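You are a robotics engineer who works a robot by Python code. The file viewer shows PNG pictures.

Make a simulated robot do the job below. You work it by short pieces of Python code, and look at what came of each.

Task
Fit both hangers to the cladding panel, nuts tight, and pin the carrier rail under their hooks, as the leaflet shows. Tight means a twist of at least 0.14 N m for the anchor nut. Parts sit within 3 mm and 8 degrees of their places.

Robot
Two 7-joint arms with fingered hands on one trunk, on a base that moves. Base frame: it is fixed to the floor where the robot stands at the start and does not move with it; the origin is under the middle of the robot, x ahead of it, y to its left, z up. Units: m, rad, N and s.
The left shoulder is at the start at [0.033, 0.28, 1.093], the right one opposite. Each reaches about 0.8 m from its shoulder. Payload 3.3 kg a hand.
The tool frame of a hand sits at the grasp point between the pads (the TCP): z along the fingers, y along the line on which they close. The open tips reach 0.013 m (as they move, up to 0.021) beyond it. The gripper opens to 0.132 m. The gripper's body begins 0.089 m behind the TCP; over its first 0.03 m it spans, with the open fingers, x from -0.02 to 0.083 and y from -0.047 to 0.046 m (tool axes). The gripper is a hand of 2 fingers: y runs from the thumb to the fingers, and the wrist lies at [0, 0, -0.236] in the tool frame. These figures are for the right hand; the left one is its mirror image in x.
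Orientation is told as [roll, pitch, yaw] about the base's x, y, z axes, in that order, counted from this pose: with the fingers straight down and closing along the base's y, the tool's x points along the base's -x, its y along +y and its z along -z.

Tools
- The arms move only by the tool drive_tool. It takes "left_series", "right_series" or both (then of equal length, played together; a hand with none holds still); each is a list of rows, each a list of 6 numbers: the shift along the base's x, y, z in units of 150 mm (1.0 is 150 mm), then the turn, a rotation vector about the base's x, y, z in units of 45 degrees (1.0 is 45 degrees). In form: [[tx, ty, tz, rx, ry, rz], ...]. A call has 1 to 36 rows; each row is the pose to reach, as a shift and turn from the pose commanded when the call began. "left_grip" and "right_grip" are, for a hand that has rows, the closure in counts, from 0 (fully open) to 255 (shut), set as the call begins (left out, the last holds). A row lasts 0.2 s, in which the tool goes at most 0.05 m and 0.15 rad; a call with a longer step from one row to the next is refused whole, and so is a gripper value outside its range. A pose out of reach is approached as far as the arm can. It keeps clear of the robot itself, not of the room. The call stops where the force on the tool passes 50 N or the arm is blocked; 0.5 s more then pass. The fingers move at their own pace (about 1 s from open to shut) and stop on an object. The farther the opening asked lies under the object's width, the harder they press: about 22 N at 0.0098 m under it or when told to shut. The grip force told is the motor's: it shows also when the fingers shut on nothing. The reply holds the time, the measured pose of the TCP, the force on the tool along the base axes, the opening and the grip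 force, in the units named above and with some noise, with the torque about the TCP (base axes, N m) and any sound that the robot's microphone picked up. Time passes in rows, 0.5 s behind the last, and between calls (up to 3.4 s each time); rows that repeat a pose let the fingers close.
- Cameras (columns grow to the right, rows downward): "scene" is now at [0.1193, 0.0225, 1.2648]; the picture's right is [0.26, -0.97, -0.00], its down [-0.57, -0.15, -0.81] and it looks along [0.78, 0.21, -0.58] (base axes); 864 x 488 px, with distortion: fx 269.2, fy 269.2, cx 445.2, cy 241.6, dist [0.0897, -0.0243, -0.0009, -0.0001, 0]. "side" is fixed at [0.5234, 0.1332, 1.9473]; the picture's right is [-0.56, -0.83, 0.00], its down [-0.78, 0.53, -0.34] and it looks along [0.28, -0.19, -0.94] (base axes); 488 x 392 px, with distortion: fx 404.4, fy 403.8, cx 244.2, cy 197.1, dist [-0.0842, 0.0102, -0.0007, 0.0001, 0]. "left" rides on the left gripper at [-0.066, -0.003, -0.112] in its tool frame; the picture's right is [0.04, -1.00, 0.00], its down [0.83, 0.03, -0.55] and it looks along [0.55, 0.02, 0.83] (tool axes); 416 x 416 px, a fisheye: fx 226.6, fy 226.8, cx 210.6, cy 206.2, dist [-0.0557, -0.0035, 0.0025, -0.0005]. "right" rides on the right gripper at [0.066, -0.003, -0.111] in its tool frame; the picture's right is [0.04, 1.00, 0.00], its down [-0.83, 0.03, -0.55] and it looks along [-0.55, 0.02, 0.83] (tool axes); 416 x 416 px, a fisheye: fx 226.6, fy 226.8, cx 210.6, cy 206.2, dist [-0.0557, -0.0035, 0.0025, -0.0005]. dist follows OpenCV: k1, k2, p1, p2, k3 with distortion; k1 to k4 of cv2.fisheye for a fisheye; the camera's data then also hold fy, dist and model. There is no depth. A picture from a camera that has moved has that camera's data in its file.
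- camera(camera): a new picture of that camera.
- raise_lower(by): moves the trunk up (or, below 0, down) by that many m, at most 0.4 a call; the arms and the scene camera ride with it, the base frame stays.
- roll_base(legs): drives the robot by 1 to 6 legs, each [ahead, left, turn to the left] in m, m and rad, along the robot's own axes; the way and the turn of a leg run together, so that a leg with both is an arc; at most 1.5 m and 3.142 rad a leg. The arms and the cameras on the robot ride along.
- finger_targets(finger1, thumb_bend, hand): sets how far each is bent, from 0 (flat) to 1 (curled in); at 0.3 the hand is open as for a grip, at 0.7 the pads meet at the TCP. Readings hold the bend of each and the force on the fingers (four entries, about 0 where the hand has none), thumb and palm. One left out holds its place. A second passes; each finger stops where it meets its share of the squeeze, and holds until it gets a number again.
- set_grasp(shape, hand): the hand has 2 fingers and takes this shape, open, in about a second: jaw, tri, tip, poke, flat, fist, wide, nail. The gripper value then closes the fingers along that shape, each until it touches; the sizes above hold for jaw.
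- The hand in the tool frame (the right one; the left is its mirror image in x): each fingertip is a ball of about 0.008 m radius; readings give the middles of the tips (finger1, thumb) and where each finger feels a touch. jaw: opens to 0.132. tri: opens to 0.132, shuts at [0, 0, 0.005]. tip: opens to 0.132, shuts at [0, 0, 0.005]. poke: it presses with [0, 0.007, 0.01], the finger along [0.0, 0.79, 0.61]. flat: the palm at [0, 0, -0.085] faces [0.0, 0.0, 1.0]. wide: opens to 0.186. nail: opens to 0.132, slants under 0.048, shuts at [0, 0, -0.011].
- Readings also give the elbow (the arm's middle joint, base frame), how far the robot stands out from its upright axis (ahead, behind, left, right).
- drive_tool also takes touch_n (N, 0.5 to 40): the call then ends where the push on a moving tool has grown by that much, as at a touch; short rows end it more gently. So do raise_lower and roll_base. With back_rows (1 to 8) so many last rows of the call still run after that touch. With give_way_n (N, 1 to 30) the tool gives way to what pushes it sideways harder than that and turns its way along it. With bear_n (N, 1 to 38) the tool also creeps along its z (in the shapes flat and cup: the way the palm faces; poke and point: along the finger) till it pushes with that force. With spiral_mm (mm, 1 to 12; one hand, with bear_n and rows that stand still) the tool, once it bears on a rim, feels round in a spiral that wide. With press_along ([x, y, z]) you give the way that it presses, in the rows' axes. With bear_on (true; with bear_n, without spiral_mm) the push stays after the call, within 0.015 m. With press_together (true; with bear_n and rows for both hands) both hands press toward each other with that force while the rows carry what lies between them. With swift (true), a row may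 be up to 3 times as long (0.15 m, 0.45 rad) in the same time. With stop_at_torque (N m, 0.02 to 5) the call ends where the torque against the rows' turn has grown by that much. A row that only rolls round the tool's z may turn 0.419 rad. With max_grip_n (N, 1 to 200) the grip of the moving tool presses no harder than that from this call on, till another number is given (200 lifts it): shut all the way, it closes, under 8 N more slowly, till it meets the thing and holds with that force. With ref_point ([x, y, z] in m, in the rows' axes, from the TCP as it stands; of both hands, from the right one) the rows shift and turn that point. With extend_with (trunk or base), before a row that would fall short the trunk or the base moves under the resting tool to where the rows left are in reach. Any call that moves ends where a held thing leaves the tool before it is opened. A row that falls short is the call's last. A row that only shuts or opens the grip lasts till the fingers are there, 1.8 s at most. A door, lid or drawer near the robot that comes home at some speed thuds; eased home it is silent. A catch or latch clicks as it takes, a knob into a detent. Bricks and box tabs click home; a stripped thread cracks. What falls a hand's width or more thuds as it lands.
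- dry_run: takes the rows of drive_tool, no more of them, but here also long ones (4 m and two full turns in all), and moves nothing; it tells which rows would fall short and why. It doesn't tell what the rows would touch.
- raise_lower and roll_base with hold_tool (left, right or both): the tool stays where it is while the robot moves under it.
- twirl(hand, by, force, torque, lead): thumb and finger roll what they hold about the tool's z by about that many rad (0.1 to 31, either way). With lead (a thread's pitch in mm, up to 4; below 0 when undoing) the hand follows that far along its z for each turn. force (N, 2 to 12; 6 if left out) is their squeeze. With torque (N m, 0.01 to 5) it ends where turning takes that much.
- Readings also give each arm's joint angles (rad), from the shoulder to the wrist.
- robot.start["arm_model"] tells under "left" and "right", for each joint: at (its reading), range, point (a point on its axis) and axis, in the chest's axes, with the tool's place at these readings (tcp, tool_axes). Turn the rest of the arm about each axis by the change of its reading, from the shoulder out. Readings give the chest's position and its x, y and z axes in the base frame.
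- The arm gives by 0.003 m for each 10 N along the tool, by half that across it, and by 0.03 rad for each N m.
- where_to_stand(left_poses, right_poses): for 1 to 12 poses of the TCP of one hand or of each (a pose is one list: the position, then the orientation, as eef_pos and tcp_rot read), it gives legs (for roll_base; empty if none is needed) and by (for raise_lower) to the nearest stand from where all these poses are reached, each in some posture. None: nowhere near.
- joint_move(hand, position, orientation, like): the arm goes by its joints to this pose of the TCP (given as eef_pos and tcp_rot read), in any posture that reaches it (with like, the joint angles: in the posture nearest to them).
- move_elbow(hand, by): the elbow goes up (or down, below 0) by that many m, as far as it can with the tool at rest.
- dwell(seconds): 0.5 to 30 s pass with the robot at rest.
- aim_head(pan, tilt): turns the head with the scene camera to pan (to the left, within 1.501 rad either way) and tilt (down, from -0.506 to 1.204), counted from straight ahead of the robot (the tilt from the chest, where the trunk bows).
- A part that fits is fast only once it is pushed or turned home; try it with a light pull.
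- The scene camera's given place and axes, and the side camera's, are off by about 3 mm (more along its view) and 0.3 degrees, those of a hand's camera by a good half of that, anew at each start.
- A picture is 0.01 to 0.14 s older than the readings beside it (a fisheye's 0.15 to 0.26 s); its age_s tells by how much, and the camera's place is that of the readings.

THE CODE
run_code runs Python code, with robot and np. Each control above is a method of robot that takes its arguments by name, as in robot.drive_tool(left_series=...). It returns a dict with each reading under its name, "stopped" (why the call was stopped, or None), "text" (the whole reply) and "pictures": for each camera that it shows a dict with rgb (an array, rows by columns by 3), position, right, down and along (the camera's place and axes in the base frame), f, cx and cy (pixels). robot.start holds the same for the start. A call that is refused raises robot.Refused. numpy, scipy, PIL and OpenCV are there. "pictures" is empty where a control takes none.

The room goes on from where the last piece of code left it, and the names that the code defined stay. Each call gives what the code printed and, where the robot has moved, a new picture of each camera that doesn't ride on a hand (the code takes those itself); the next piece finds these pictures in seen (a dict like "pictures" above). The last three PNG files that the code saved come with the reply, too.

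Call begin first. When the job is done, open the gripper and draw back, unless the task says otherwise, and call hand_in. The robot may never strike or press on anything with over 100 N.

Request:
begin()

```text
The code runs in /workdir/runs/start0.
clock: 0.0
left_eef_pos: [0.37, 0.1748, 1.0857]
left_tcp_rot: [-0.001, 0.002, 0.001]
left_wrist_force: [-0.4, 0.4, -0.5]
left_ft_torque: [-0.03, 0.02, -0.02]
left_width: 0.1319
left_grasp_force: 0.0
left_shape: jaw
left_bend: [0.3, 0.3]
left_finger forces: [0.0, 0.1, 0.1, 0.0, 0.0, 0.0]
left_fingertips: [[0.0001, 0.0744, 0.0055], [0.0014, -0.0748, 0.0052]]
left_joint angles: [2.71, 0.143, -2.14, 1.457, -1.463, 1.08, -2.096]
left_elbow: [0.1844, 0.3011, 1.3405]
right_eef_pos: [0.3767, -0.1627, 1.0628]
right_tcp_rot: [-0.001, 0.003, 0.001]
right_wrist_force: [-0.1, -0.1, 0.6]
right_ft_torque: [-0.01, 0.03, 0.0]
right_width: 0.132
right_grasp_force: 0.0
right_shape: jaw
right_bend: [0.3, 0.3]
right_finger forces: [0.1, 0.0, 0.0, 0.1, 0.0, 0.1]
right_fingertips: [[-0.0003, 0.0741, 0.0057], [0.0004, -0.0745, 0.0044]]
right_joint angles: [2.621, 0.164, -2.039, 1.491, -1.461, 0.977, 1.138]
right_elbow: [0.2046, -0.3004, 1.3328]
trunk travel left (down, up): [-0.375, 0.386]
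robot x, y, heading: [0.0017, 0.0002, 0.001]
stands out: [0.461, 0.28, 0.368, 0.371]
chest position: [0.017, -0.0005, 1.0935]
chest axes: [[0.9978, 0.0, -0.067], [0.0, 1.0, 0.0], [0.067, 0.0, 0.9978]]
head pan, tilt: [0.26, 0.621]
at 0 s; pictures: scene, side
```

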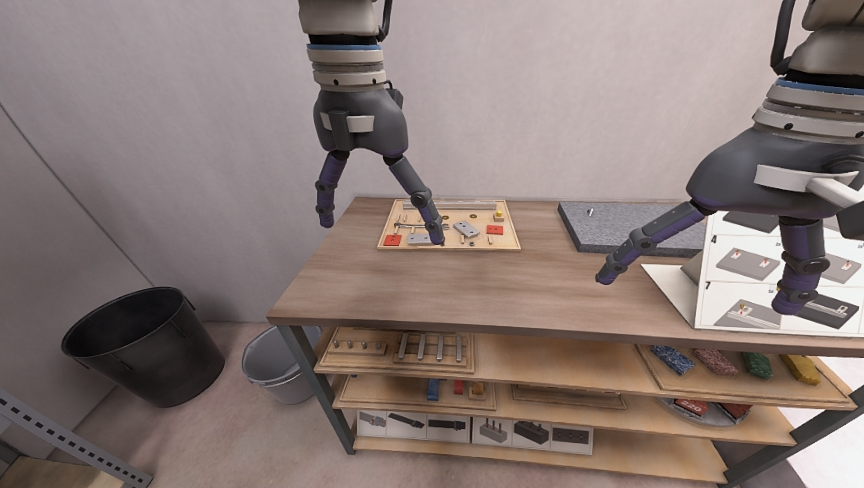

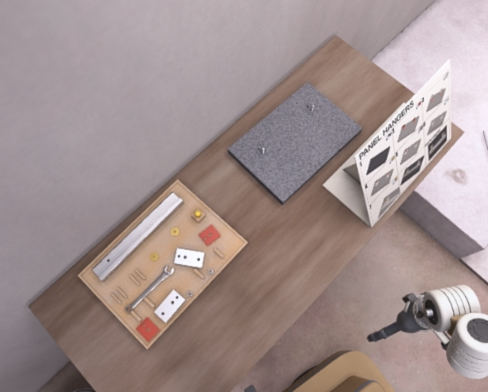

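```python
import pprint
s=robot.start
for k,v in s.items():
    if k not in('pictures','text'): print(k, v)
for k,p in s['pictures'].items():
    print(k,{a:(b if a!='rgb' else b.shape) for a,b in p.items()})
print([m for m in dir(robot) if not m.startswith('_')])
import os; print(os.listdir('.'))
```

```text
stopped None
clock 0.0
left_eef_pos [0.37, 0.1748, 1.0857]
left_tcp_rot [-0.001, 0.002, 0.001]
left_wrist_force [-0.4, 0.4, -0.5]
left_ft_torque [-0.03, 0.02, -0.02]
left_width 0.1319
left_grasp_force 0.0
left_shape jaw
left_bend [0.3, 0.3]
left_finger forces [0.0, 0.1, 0.1, 0.0, 0.0, 0.0]
left_fingertips [[0.0001, 0.0744, 0.0055], [0.0014, -0.0748, 0.0052]]
left_joint angles [2.71, 0.143, -2.14, 1.457, -1.463, 1.08, -2.096]
left_elbow [0.1844, 0.3011, 1.3405]
right_eef_pos [0.3767, -0.1627, 1.0628]
right_tcp_rot [-0.001, 0.003, 0.001]
right_wrist_force [-0.1, -0.1, 0.6]
right_ft_torque [-0.01, 0.03, 0.0]
right_width 0.132
right_grasp_force 0.0
right_shape jaw
right_bend [0.3, 0.3]
right_finger forces [0.1, 0.0, 0.0, 0.1, 0.0, 0.1]
right_fingertips [[-0.0003, 0.0741, 0.0057], [0.0004, -0.0745, 0.0044]]
right_joint angles [2.621, 0.164, -2.039, 1.491, -1.461, 0.977, 1.138]
right_elbow [0.2046, -0.3004, 1.3328]
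trunk travel left (down, up) [-0.375, 0.386]
robot x, y, heading [0.0017, 0.0002, 0.001]
stands out [0.461, 0.28, 0.368, 0.371]
chest position [0.017, -0.0005, 1.0935]
chest axes [[0.9978, 0.0, -0.067], [0.0, 1.0, 0.0], [0.067, 0.0, 0.9978]]
head pan, tilt [0.26, 0.621]
arm_model {'left': {'at': [2.71119, 0.14329, -2.13995, 1.457, -1.46224, 1.07949, -2.09579], 'range': [[-1.15192, 2.96706], [-0.40143, 2.56563], [-2.56563, 2.56563], [0.03491, 2.51327], [-1.46608, 1.46608], [-2.00713, 2.00713], [-3.00197, 3.00197]], 'point': [[0.016, 0.2141, 0.0008], [0.016, 0.2802, 0.0008], [0.0518, 0.2927, 0.0795], [0.1506, 0.2982, 0.2599], [0.2759, 0.144, 0.2835], [0.3321, 0.1753, 0.254], [0.336, 0.1753, 0.1991]], 'axis': [[0.0, -1.0, 0.0], [-0.9103, 0.0, 0.4139], [-0.4097, -0.1427, -0.901], [0.735, 0.5334, -0.4187], [-0.3457, -0.2364, -0.9081], [-0.5003, 0.8652, -0.0348], [-0.0697, -0.0002, 0.9976]], 'slides': [False, False, False, False, False, False, False], 'tcp': [0.3486, 0.1754, 0.0182], 'tool_axes': [[-0.9976, -0.0003, -0.0697], [-0.0003, 1.0, 0.0002], [0.0697, 0.0002, -0.9976]]}, 'right': {'at': [2.62061, 0.16389, -2.0382, 1.48999, -1.46154, 0.97721, 1.13883], 'range': [[-1.15192, 2.96706], [-0.40143, 2.56563], [-2.56563, 2.56563], [0.03491, 2.51327], [-1.46608, 1.46608], [-2.00713, 2.00713], [-3.00197, 3.00197]], 'point': [[0.016, -0.2142, 0.0008], [0.016, -0.2802, 0.0008], [0.0587, -0.2945, 0.0757], [0.1713, -0.3028, 0.2477], [0.2833, -0.1382, 0.2668], [0.3392, -0.1628, 0.2311], [0.343, -0.1628, 0.1762]], 'axis': [[0.0, -1.0, 0.0], [0.8691, 0.0, -0.4946], [0.488, -0.1631, 0.8575], [-0.7395, 0.4445, 0.5054], [0.449, -0.2337, 0.8624], [0.4179, 0.908, 0.0285], [0.0695, -0.0007, -0.9976]], 'slides': [False, False, False, False, False, False, False], 'tcp': [0.3556, -0.163, -0.0047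], 'tool_axes': [[-0.9976, 0.0002, -0.0695], [0.0003, 1.0, -0.0007], [0.0695, -0.0007, -0.9976]]}}
scene {'position': array([0.1193, 0.0225, 1.2648]), 'right': array([ 2.565e-01, -9.665e-01, -9.000e-04]), 'down': array([-0.5656, -0.1494, -0.811 ]), 'along': array([ 0.7838,  0.2086, -0.585 ]), 'f': 269.2, 'cx': 445.2, 'cy': 241.6, 'fy': 269.2, 'dist': array([ 0.0897, -0.0243, -0.0009, -0.0001,  0.    ]), 'model': 'radial', 'age_s': 0.036, 'rgb': (488, 864, 3)}
right {'position': array([ 0.3098, -0.1665,  1.1738]), 'right': array([-4.210e-02,  9.991e-01, -7.000e-04]), 'down': array([0.8332, 0.0354, 0.5519]), 'along': array([ 0.5514,  0.0226, -0.8339]), 'f': 226.6, 'cx': 210.6, 'cy': 206.2, 'fy': 226.8, 'dist': array([-0.0557, -0.0035,  0.0025, -0.0005]), 'model': 'fisheye', 'age_s': 0.22, 'rgb': (416, 416, 3)}
left {'position': array([0.4352, 0.1725, 1.1976]), 'right': array([-4.110e-02, -9.992e-01, -9.000e-04]), 'down': array([-0.8321,  0.0336,  0.5536]), 'along': array([-0.5532,  0.0236, -0.8328]), 'f': 226.6, 'cx': 210.6, 'cy': 206.2, 'fy': 226.8, 'dist': array([-0.0557, -0.0035,  0.0025, -0.0005]), 'model': 'fisheye', 'age_s': 0.24, 'rgb': (416, 416, 3)}
side {'position': array([0.5234, 0.1332, 1.9473]), 'right': array([-0.5613, -0.8276,  0.    ]), 'down': array([-0.7796,  0.5287, -0.3357]), 'along': array([ 0.2778, -0.1884, -0.942 ]), 'f': 404.4, 'cx': 244.2, 'cy': 197.1, 'fy': 403.8, 'dist': array([-0.0842,  0.0102, -0.0007,  0.0001,  0.    ]), 'model': 'radial', 'age_s': 0.045, 'rgb': (392, 488, 3)}
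['Refused', 'start']
['now.json', '.link', '.new', '.mark', '.shown', 'printed.txt', 'pics']
at 0 s; pictures: none, as the robot has not moved
```

```python
import cv2, numpy as np
from PIL import Image
from scipy.spatial.transform import Rotation as Rot
np.set_printoptions(precision=4,suppress=True,linewidth=150)
def KD(p):
    return np.array([[p['f'],0,p['cx']],[0,p.get('fy',p['f']),p['cy']],[0,0,1.]]), np.array(p['dist'],float)
def Rc(p): return np.array([p['right'],p['down'],p['along']],float)
def ray(p,u,v):
    K,D=KD(p); pt=np.array([[[u,v]]],float)
    if p['model']=='fisheye': n=cv2.fisheye.undistortPoints(pt,K,D)[0,0]
    else: n=cv2.undistortPointsIter(pt,K,D,None,None,(3,100,1e-9))[0,0]
    d=Rc(p).T@np.array([n[0],n[1],1]); return d/np.linalg.norm(d)
def onz(p,u,v,z):
    d=ray(p,u,v); o=np.array(p['position']); return o+d*(z-o[2])/d[2]
def proj(p,X):
    X=np.atleast_2d(np.array(X,float)); K,D=KD(p)
    Xc=(X-np.array(p['position']))@Rc(p).T
    if p['model']=='fisheye':
        r=np.hypot(Xc[:,0],Xc[:,1]); th=np.arctan2(r,Xc[:,2])
        td=th*(1+D[0]*th**2+D[1]*th**4+D[2]*th**6+D[3]*th**8); s=td/np.maximum(r,1e-12)
        return np.stack([K[0,0]*Xc[:,0]*s+K[0,2],K[1,1]*Xc[:,1]*s+K[1,2]],1)
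    return cv2.projectPoints(Xc.reshape(-1,1,3),np.zeros(3),np.zeros(3),K,D)[0].reshape(-1,2)
def tri(obs):
    A=np.zeros((3,3));b=np.zeros(3)
    for p,u,v in obs:
        d=ray(p,u,v);M=np.eye(3)-np.outer(d,d);A+=M;b+=M@np.array(p['position'])
    X=np.linalg.solve(A,b)
    return X,[np.round(proj(p,X)[0]-[u,v],1) for p,u,v in obs]
def save(img,name,scale=1):
    im=Image.fromarray(np.asarray(img).astype(np.uint8))
    if scale!=1: im=im.resize((int(im.width*scale),int(im.height*scale)),Image.LANCZOS)
    im.save(name+'.png')
def crop(p,x0,y0,x1,y1,s,name):
    save(p['rgb'][y0:y1,x0:x1],name,s)
def cam(c):
    r=robot.camera(camera=c); return r['pictures'][c]
pr=cam('right'); pl=cam('left')
save(np.hstack([pl['rgb'],pr['rgb']]),'a',2)
S0=robot.start['pictures']['side']; C0=robot.start['pictures']['scene']
crop(S0,60,160,270,360,5,'b')
crop(S0,210,40,488,250,4,'c')
print(tri([(S0,263,153),(C0,589,215)]))
print(tri([(S0,147,329),(C0,393,241)]))
print(tri([(S0,209,235),(C0,495,230)]))
print(tri([(S0,372,225),(C0,696,328)]))
```

```text
(array([ 0.936 , -0.2147,  0.8387]), [array([-0.2,  0.1]), array([ 0.2, -0. ])])
(array([0.6933, 0.3345, 0.8091]), [array([ 0.6, -0.9]), array([-1., -0.])])
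(array([0.8184, 0.0542, 0.8147]), [array([ 0.4, -0.3]), array([-0.6, -0. ])])
(array([ 0.5762, -0.3542,  0.8108]), [array([-0.5,  0.2]), array([1.1, 0.2])])
at 0 s; pictures: a.png, b.png, c.png
```

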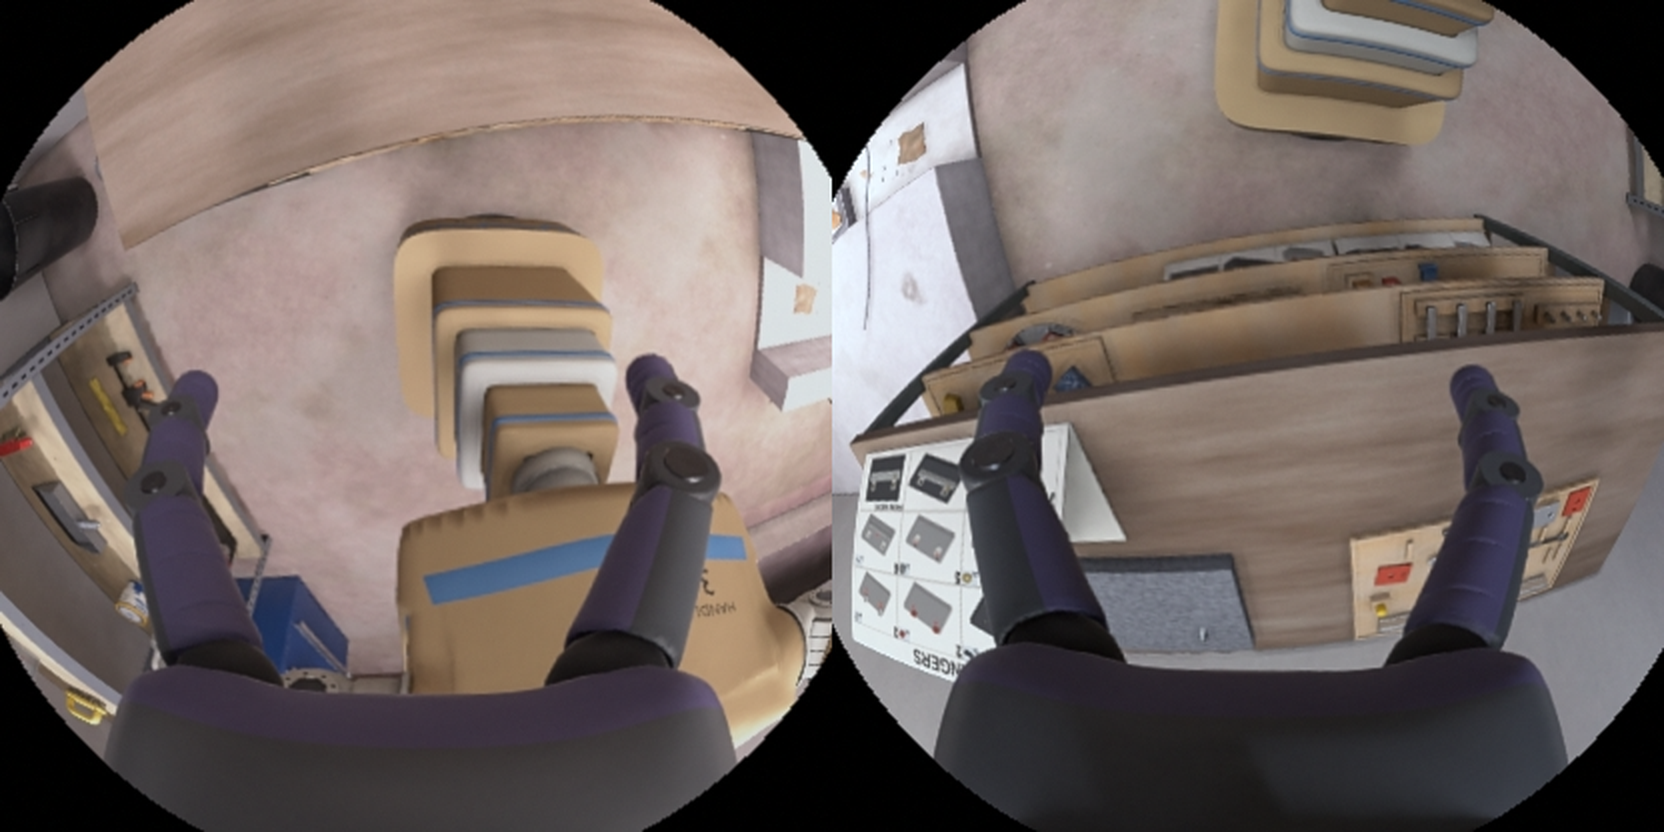

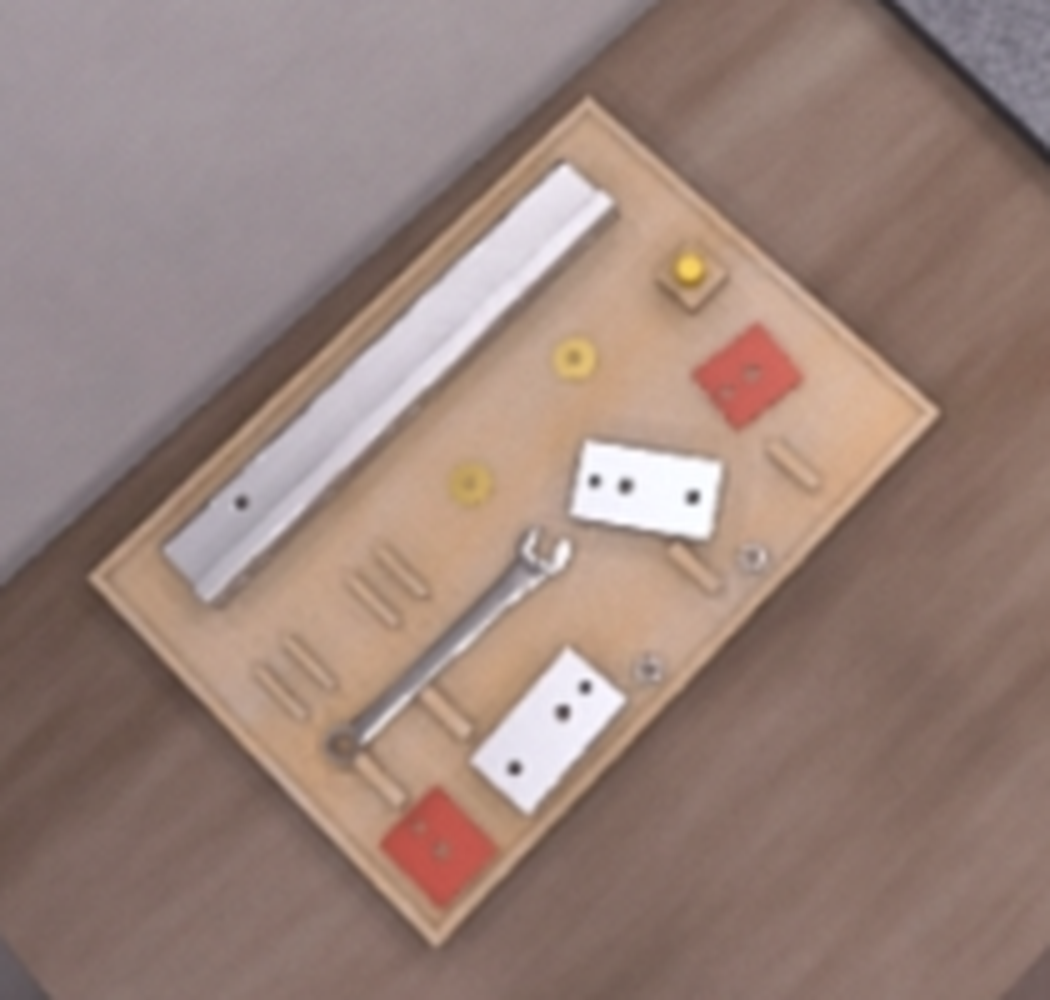

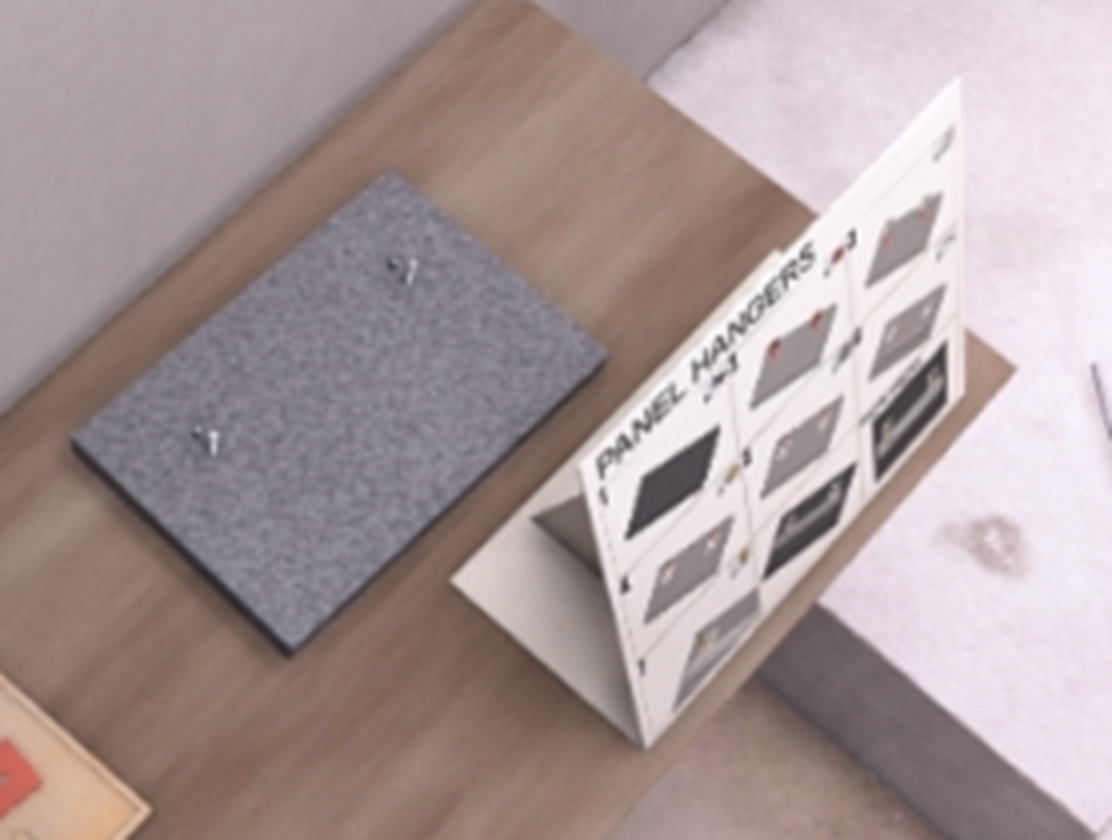

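```python
for n,(u,v) in dict(tbl_far_r=(338,36),tbl_near_r=(464,132),tbl_far_l=(28,306),lf_bl=(371.5,226.5),lf_br=(451,137),lf_back=(322.7,185),pan_nl=(282.5,204),pan_nr=(361.5,132)).items():
    print(n,onz(S0,u,v,0.803))
for n,(u,v) in dict(tbl_nl=(266,318),tbl_fl=(354,197),near=(864,343)).items():
    print(n,onz(C0,u,v,0.803))
r=robot.aim_head(pan=-0.75,tilt=0.45)
print(r['text'])
```

```text
tbl_far_r [ 1.1792 -0.7166  0.803 ]
tbl_near_r [ 0.6438 -0.8197  0.803 ]
tbl_far_l [0.9326 0.5925 0.803 ]
lf_bl [ 0.5734 -0.3549  0.803 ]
lf_br [ 0.655 -0.769  0.803]
lf_back [ 0.759  -0.3155  0.803 ]
pan_nl [ 0.7785 -0.1781  0.803 ]
pan_nr [ 0.8332 -0.5329  0.803 ]
tbl_nl [0.3851 0.4735 0.803 ]
tbl_fl [0.9268 0.5909 0.803 ]
near [ 0.6258 -0.6338  0.803 ]
clock: 1.7
left_eef_pos: [0.3698, 0.1749, 1.086]
left_tcp_rot: [-0.001, 0.002, 0.001]
left_wrist_force: [0.7, 0.1, -0.5]
left_ft_torque: [0.02, -0.03, -0.02]
left_width: 0.1319
left_grasp_force: 0.1
left_shape: jaw
left_bend: [0.3, 0.3]
left_finger forces: [0.0, 0.0, 0.0, 0.0, 0.0, 0.1]
left_fingertips: [[0.0001, 0.0744, 0.0055], [0.0014, -0.0748, 0.0052]]
left_joint angles: [2.712, 0.141, -2.142, 1.456, -1.463, 1.082, -2.098]
left_elbow: [0.1844, 0.3011, 1.3405]
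right_eef_pos: [0.3767, -0.1629, 1.0628]
right_tcp_rot: [-0.001, 0.003, 0.001]
right_wrist_force: [0.7, 0.4, -0.3]
right_ft_torque: [0.01, 0.01, 0.0]
right_width: 0.132
right_grasp_force: 0.1
right_shape: jaw
right_bend: [0.3, 0.3]
right_finger forces: [0.0, 0.1, 0.1, 0.0, 0.0, 0.0]
right_fingertips: [[-0.0003, 0.0741, 0.0057], [0.0004, -0.0745, 0.0044]]
right_joint angles: [2.62, 0.164, -2.039, 1.489, -1.463, 0.979, 1.136]
right_elbow: [0.2046, -0.3004, 1.3328]
trunk travel left (down, up): [-0.375, 0.386]
robot x, y, heading: [0.0017, 0.0002, 0.001]
stands out: [0.461, 0.28, 0.368, 0.371]
chest position: [0.017, -0.0005, 1.0935]
chest axes: [[0.9978, 0.0, -0.067], [0.0, 1.0, 0.0], [0.067, 0.0, 0.9978]]
head pan, tilt: [-0.749, 0.45]
at 2 s; pictures: scene, side
```

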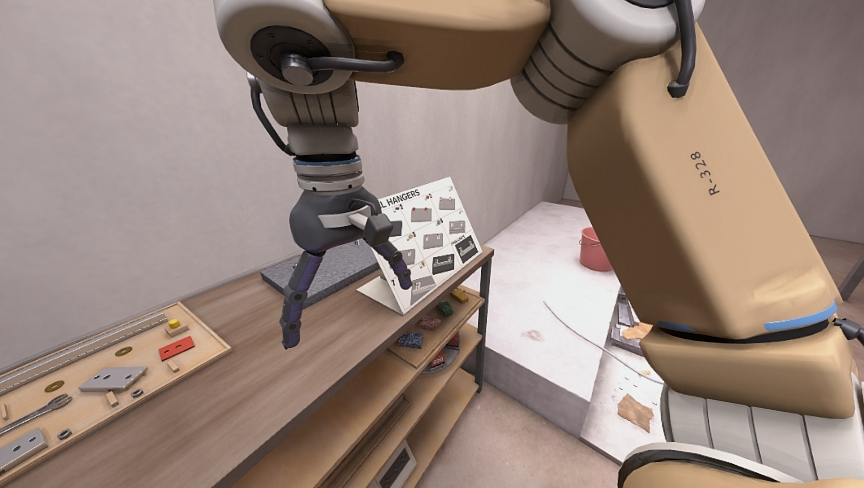

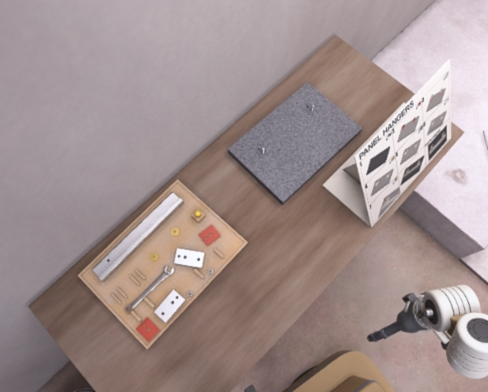

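```python
R0=np.diag([-1.,1,-1])
def RM(rpy): return Rot.from_euler('xyz',rpy).as_matrix()@R0
def RPY(R): return Rot.from_matrix(R@R0.T).as_euler('xyz')
TH=0.197
U=np.array([np.cos(TH),np.sin(TH),0]); W=np.array([-np.sin(TH),np.cos(TH),0]); Z=np.array([0,0,1.])
def T2B(u,w,z): return u*U+w*W+z*Z
def B2T(X): X=np.array(X); return np.array([X@U,X@W,X[2]])
last=r
def pose(h): return np.array(last[h+'_eef_pos']),RM(last[h+'_tcp_rot'])
def brief(h=None,r=None):
    r=r or last
    for hh in ([h] if h else ['left','right']):
        print(hh,'t',r['clock'],'pos',r[hh+'_eef_pos'],'rot',r[hh+'_tcp_rot'],'F',r[hh+'_wrist_force'],'T',r[hh+'_ft_torque'],'w',r[hh+'_width'],'g',r[hh+'_grasp_force'],'stop',r['stopped'])
def do(f,**k):
    global last
    r=getattr(robot,f)(**k)
    if 'left_eef_pos' in r: last=r
    return r
print(onz(S0,414,191,0),onz(S0,405,212,0),onz(S0,488,280,0))
for P in [[0.936,-0.2147,0.85],[0.97,-0.45,0.85],[0.6933,0.3345,0.82],[0.8184,0.0542,0.82],[0.9,0.2,0.82]]:
    for yaw in (0.197,0.197+1.57,0.197-1.57):
        print(P,yaw,robot.where_to_stand(right_poses=[P+[0,0,yaw]])['text'])
for k,v in robot.start['arm_model']['right'].items(): print(k,v)
```

```text
[ 0.6282 -1.0082  0.    ] [ 0.5689 -0.8911 -0.    ] [ 0.0644 -1.0056  0.    ]
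[0.936, -0.2147, 0.85] 0.197 legs: [[0.225, -0.225, 0.0], [0.0, 0.0, 1.047]]
by: 0.0
[0.936, -0.2147, 0.85] 1.7670000000000001 legs: [[0.225, -0.225, 0.0], [0.0, 0.0, 1.047]]
by: 0.0
[0.936, -0.2147, 0.85] -1.373 legs: [[0.225, -0.225, 0.0], [0.0, 0.0, 1.047]]
by: 0.0
[0.97, -0.45, 0.85] 0.197 legs: [[0.225, -0.3, 0.0], [0.0, 0.0, 1.047]]
by: 0.0
[0.97, -0.45, 0.85] 1.7670000000000001 legs: [[0.225, -0.3, 0.0], [0.0, 0.0, 1.047]]
by: 0.0
[0.97, -0.45, 0.85] -1.373 legs: [[0.225, -0.3, 0.0], [0.0, 0.0, 1.047]]
by: 0.0
[0.6933, 0.3345, 0.82] 0.197 legs: [[0.15, 0.15, 0.0], [0.0, 0.0, 1.047]]
by: 0.0
[0.6933, 0.3345, 0.82] 1.7670000000000001 legs: [[0.15, 0.15, 0.0], [0.0, 0.0, 1.047]]
by: 0.0
[0.6933, 0.3345, 0.82] -1.373 legs: [[0.15, 0.15, 0.0], [0.0, 0.0, 1.047]]
by: 0.0
[0.8184, 0.0542, 0.82] 0.197 legs: [[0.15, 0.0, 0.0], [0.0, 0.0, 1.047]]
by: 0.0
[0.8184, 0.0542, 0.82] 1.7670000000000001 legs: [[0.15, 0.0, 0.0], [0.0, 0.0, 1.047]]
by: 0.0
[0.8184, 0.0542, 0.82] -1.373 legs: [[0.15, 0.0, 0.0], [0.0, 0.0, 1.047]]
by: 0.0
[0.9, 0.2, 0.82] 0.197 legs: [[0.15, 0.15, 0.0], [0.0, 0.0, 1.571]]
by: 0.0
[0.9, 0.2, 0.82] 1.7670000000000001 legs: [[0.15, 0.15, 0.0], [0.0, 0.0, 1.571]]
by: 0.0
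[0.9, 0.2, 0.82] -1.373 legs: [[0.15, 0.15, 0.0], [0.0, 0.0, 1.571]]
by: 0.0
at [2.62061, 0.16389, -2.0382, 1.48999, -1.46154, 0.97721, 1.13883]
range [[-1.15192, 2.96706], [-0.40143, 2.56563], [-2.56563, 2.56563], [0.03491, 2.51327], [-1.46608, 1.46608], [-2.00713, 2.00713], [-3.00197, 3.00197]]
point [[0.016, -0.2142, 0.0008], [0.016, -0.2802, 0.0008], [0.0587, -0.2945, 0.0757], [0.1713, -0.3028, 0.2477], [0.2833, -0.1382, 0.2668], [0.3392, -0.1628, 0.2311], [0.343, -0.1628, 0.1762]]
axis [[0.0, -1.0, 0.0], [0.8691, 0.0, -0.4946], [0.488, -0.1631, 0.8575], [-0.7395, 0.4445, 0.5054], [0.449, -0.2337, 0.8624], [0.4179, 0.908, 0.0285], [0.0695, -0.0007, -0.9976]]
slides [False, False, False, False, False, False, False]
tcp [0.3556, -0.163, -0.0047]
tool_axes [[-0.9976, 0.0002, -0.0695], [0.0003, 1.0, -0.0007], [0.0695, -0.0007, -0.9976]]
at 2 s; pictures: scene, side
```

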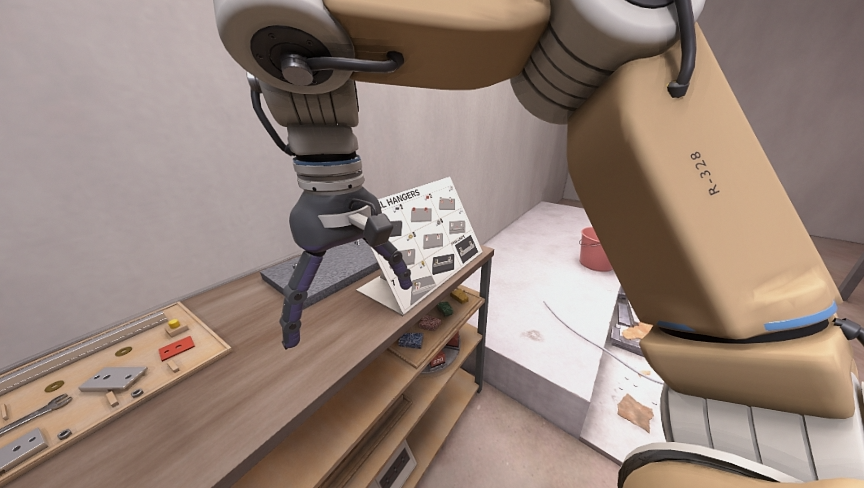

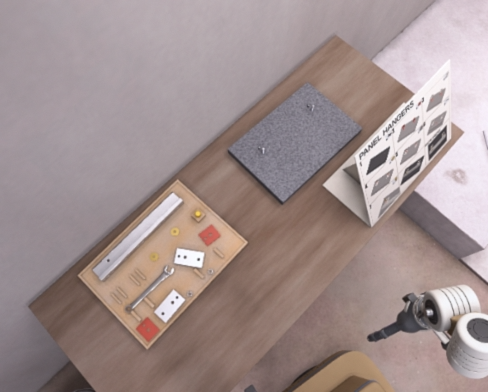

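```python
def base(): return np.array(last['robot x, y, heading'])
def goto(u,w,hd,turn_first=False,**k):
    b=base(); X=T2B(u,w,0)[:2]; d=X-b[:2]; dh=TH+hd-b[2]
    h=b[2]+dh if turn_first else b[2]
    l=[float(d[0]*np.cos(h)+d[1]*np.sin(h)),float(-d[0]*np.sin(h)+d[1]*np.cos(h)),0.]
    legs=[]
    if np.linalg.norm(d)>0.004: legs.append(l)
    if abs(dh)>0.01: legs.insert(0 if turn_first else len(legs),[0,0,float(dh)])
    if not legs: return last
    r=do('roll_base',legs=legs,**k); b=base(); print('base T',B2T([b[0],b[1],0])[:2],b[2]-TH,r['stopped']); return r
def mkrows(p0,Ra,p1,Rb,step=0.04,rstep=0.12,nmin=1):
    d=np.array(p1)-p0; rv=Rot.from_matrix(Rb@Ra.T).as_rotvec()
    n=int(max(nmin,np.ceil(np.linalg.norm(d)/step),np.ceil(np.linalg.norm(rv)/rstep)))
    return [list(map(float,np.r_[d*(i/n)/0.15,rv*(i/n)/(np.pi/4)])) for i in range(1,n+1)]
def move(h,p=None,R=None,step=0.04,rstep=0.12,hold=0,grip=None,quiet=False,**k):
    p0,Ra=pose(h); p=p0 if p is None else np.array(p,float); R=Ra if R is None else R
    rows=mkrows(p0,Ra,p,R,step,rstep)
    if len(rows)+hold>36: rows=mkrows(p0,Ra,p,R,10,10,36-hold)
    rows+= [rows[-1]]*hold
    a={h+'_series':rows}
    if grip is not None: a[h+'_grip']=int(grip)
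    r=do('drive_tool',**a,**k)
    if not quiet:
        brief(h); print('   err mm',np.round((pose(h)[0]-p)*1000,1),'rot',np.round(Rot.from_matrix(pose(h)[1]@R.T).as_rotvec(),3))
    return r
def dry(h,p,R):
    p0,Ra=pose(h); rows=mkrows(p0,Ra,p,R,0.05,0.15)
    if len(rows)>36: rows=mkrows(p0,Ra,p,R,10,10,36)
    return robot.dry_run(**{h+'_series':rows})['text']
goto(-0.03,-0.33,0,turn_first=True)
r=do('aim_head',pan=-0.45,tilt=0.5)
brief()
Rl=RM([0,-0.65,TH])
print(dry('right',T2B(0.42,-0.66,0.98),Rl))
```

```text
base T [-0.0314 -0.3417] -0.006000000000000005 None
left t 6.2 pos [0.3646, -0.1006, 1.0865] rot [0.0, 0.002, 0.19] F [-0.3, 0.0, 0.5] T [0.04, -0.02, -0.02] w 0.1319 g 0.1 stop None
right t 6.2 pos [0.4325, -0.4323, 1.0629] rot [0.001, 0.002, 0.187] F [0.2, 0.4, -0.1] T [-0.02, -0.01, -0.03] w 0.132 g 0.0 stop None
every row is in reach
right fingertips at the last pose, as now bent (base frame): [[0.53, -0.492, 0.976], [0.558, -0.637, 0.977]]
at 6 s; pictures: scene, side
```

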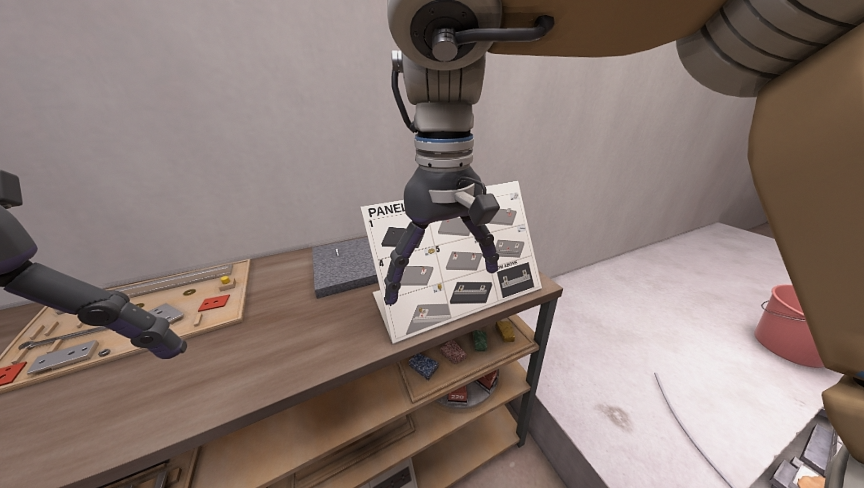

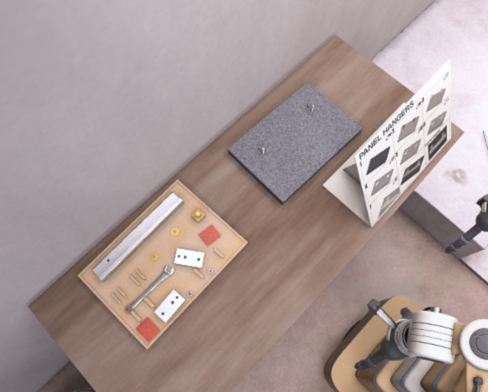

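```python
C1=seen['scene']
LF={}
for n,a,b in [('tl',(355.5,156),(360,206.5)),('tr',(449.7,59.5),(519,181)),('bl',(371.5,226.5),(392,343)),('br',(451,137),(542,288))]:
    X,e=tri([(S0,*a),(C1,*b)]); LF[n]=X; print(n,B2T(X),e)
do('set_grasp',shape='wide',hand='right')
move('right',T2B(0.42,-0.66,0.98),Rl)
pr=cam('right'); save(pr['rgb'][::-1,::-1],'a',3)
```

```text
tl [ 0.6421 -0.4599  1.0656] [array([0., 0.]), array([-0.,  0.])]
tr [ 0.6394 -0.8766  1.066 ] [array([ 0.8, -0.5]), array([-0.7,  0.6])]
bl [ 0.4935 -0.4594  0.8092] [array([ 0.3, -0.5]), array([-0.6,  0.6])]
br [ 0.492  -0.8766  0.8113] [array([ 0.2, -0.1]), array([-0.2,  0.2])]
right t 9.6 pos [0.5426, -0.5655, 0.9818] rot [-0.002, -0.653, 0.198] F [0.0, 0.0, 0.0] T [0.0, -0.02, -0.01] w 0.1862 g 0.1 stop None
   err mm [ 1.5 -0.5  1.8] rot [-0.001 -0.003 -0.   ]
at 10 s; pictures: scene, side, a.png
```

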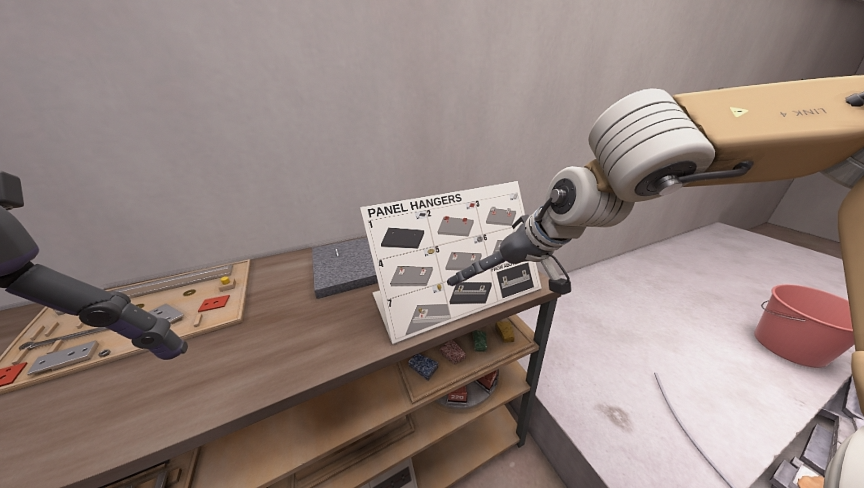

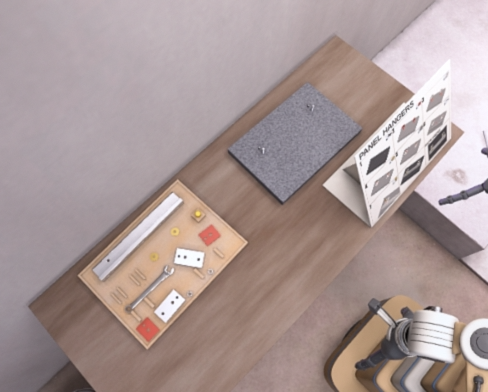

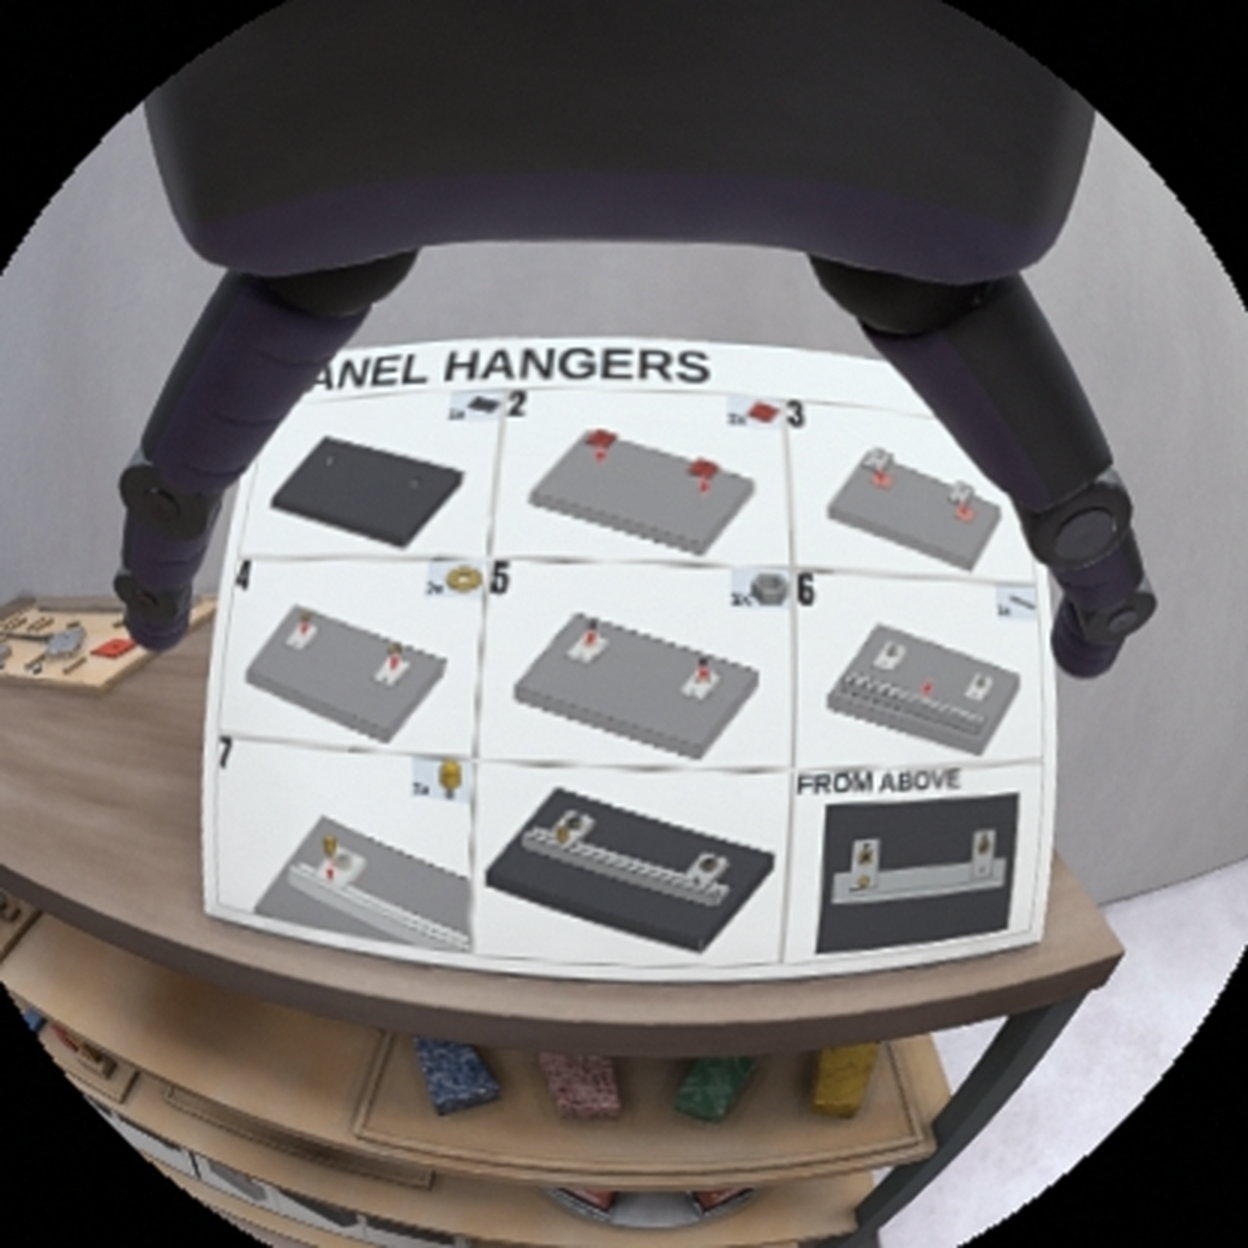

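```python
def rect(p,O,ex,ey,xr,yr,res):
    xs=np.arange(xr[0],xr[1],res); ys=np.arange(yr[1],yr[0],-res)
    X=O+xs[None,:,None]*ex+ys[:,None,None]*ey
    uv=proj(p,X.reshape(-1,3)).reshape(len(ys),len(xs),2).astype(np.float32)
    return cv2.remap(np.ascontiguousarray(p['rgb']),uv[...,0],uv[...,1],cv2.INTER_CUBIC)
Lo=LF['bl']; Ly=LF['tl']-LF['bl']; Ly/=np.linalg.norm(Ly); Lx=-W; Ln=np.cross(Lx,Ly); print(Ln)
Rl2=RM([0,-1.0,TH])
cells={}
order=[(1,1),(2,1),(2,2),(1,2),(0,2),(0,1),(0,0),(1,0),(2,0)]
def cellc(i,j): return 0.075+0.134*i, 0.05+0.085*j
for i,j in order:
    a,b=cellc(i,j)
    print(i,j,dry('right',Lo+a*Lx+(b+0.045)*Ly+0.028*Ln,Rl2)[:100])
```

```text
[-0.8483 -0.1693  0.5017]
1 1 every row is in reach
right fingertips at the last pose, as now bent (base frame): [[0.647, -0.448, 
2 1 every row is in reach
right fingertips at the last pose, as now bent (base frame): [[0.674, -0.58, 0
2 2 every row is in reach
right fingertips at the last pose, as now bent (base frame): [[0.716, -0.572, 
1 2 every row is in reach
right fingertips at the last pose, as now bent (base frame): [[0.689, -0.44, 1
0 2 every row is in reach
right fingertips at the last pose, as now bent (base frame): [[0.663, -0.309, 
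0 1 every row is in reach
right fingertips at the last pose, as now bent (base frame): [[0.621, -0.317, 
0 0 every row is in reach
right fingertips at the last pose, as now bent (base frame): [[0.579, -0.325, 
1 0 every row is in reach
right fingertips at the last pose, as now bent (base frame): [[0.606, -0.457, 
2 0 every row is in reach
right fingertips at the last pose, as now bent (base frame): [[0.632, -0.588,
at 10 s; pictures: scene, side
```

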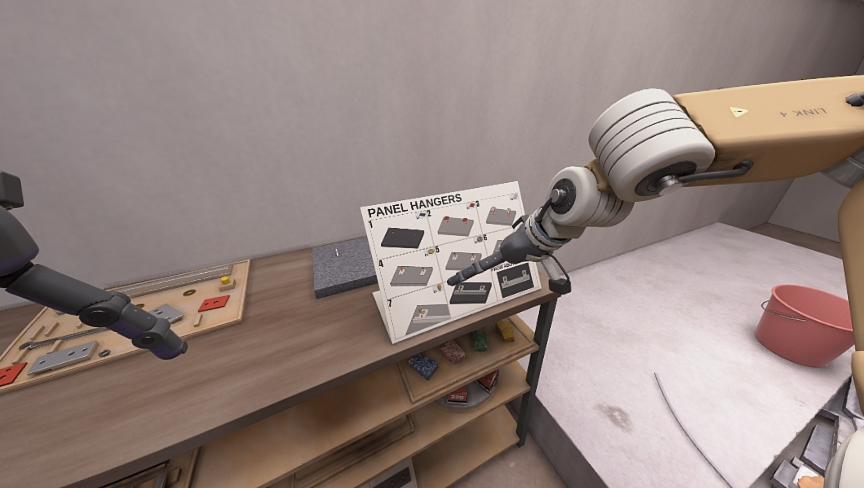

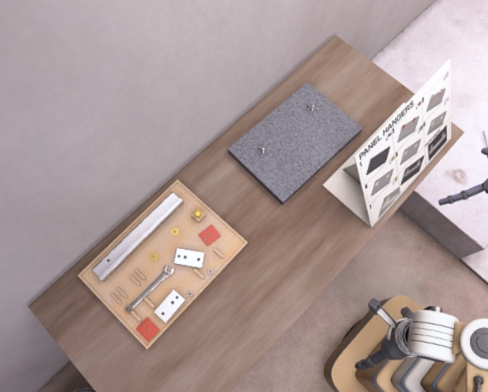

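```python
for i,j in order:
    a,b=cellc(i,j)
    r=move('right',Lo+a*Lx+(b+0.045)*Ly+0.026*Ln,Rl2,hold=1,quiet=True)
    if r['stopped']: print(r['stopped']); break
    cells[i,j]=cam('right')
brief('right')
def cellimg(i,j,res=0.00017):
    a,b=cellc(i,j); return rect(cells[i,j],Lo,Lx,Ly,(a-0.07,a+0.07),(b-0.048,b+0.05),res)[:570,:820]
save(np.vstack([np.hstack([cellimg(1,2),cellimg(2,2)]),np.hstack([cellimg(0,1),cellimg(1,1)])]),'a')
save(np.vstack([np.hstack([cellimg(2,1),cellimg(0,0)]),np.hstack([cellimg(1,0),cellimg(2,0)])]),'b')
save(cellimg(0,2),'c')
```

```text
right t 22.9 pos [0.6668, -0.6864, 0.9031] rot [-0.009, -1.001, 0.207] F [0.2, -0.8, -0.3] T [0.02, -0.03, 0.04] w 0.1861 g 0.0 stop None
at 23 s; pictures: scene, side, a.png, b.png, c.png
```

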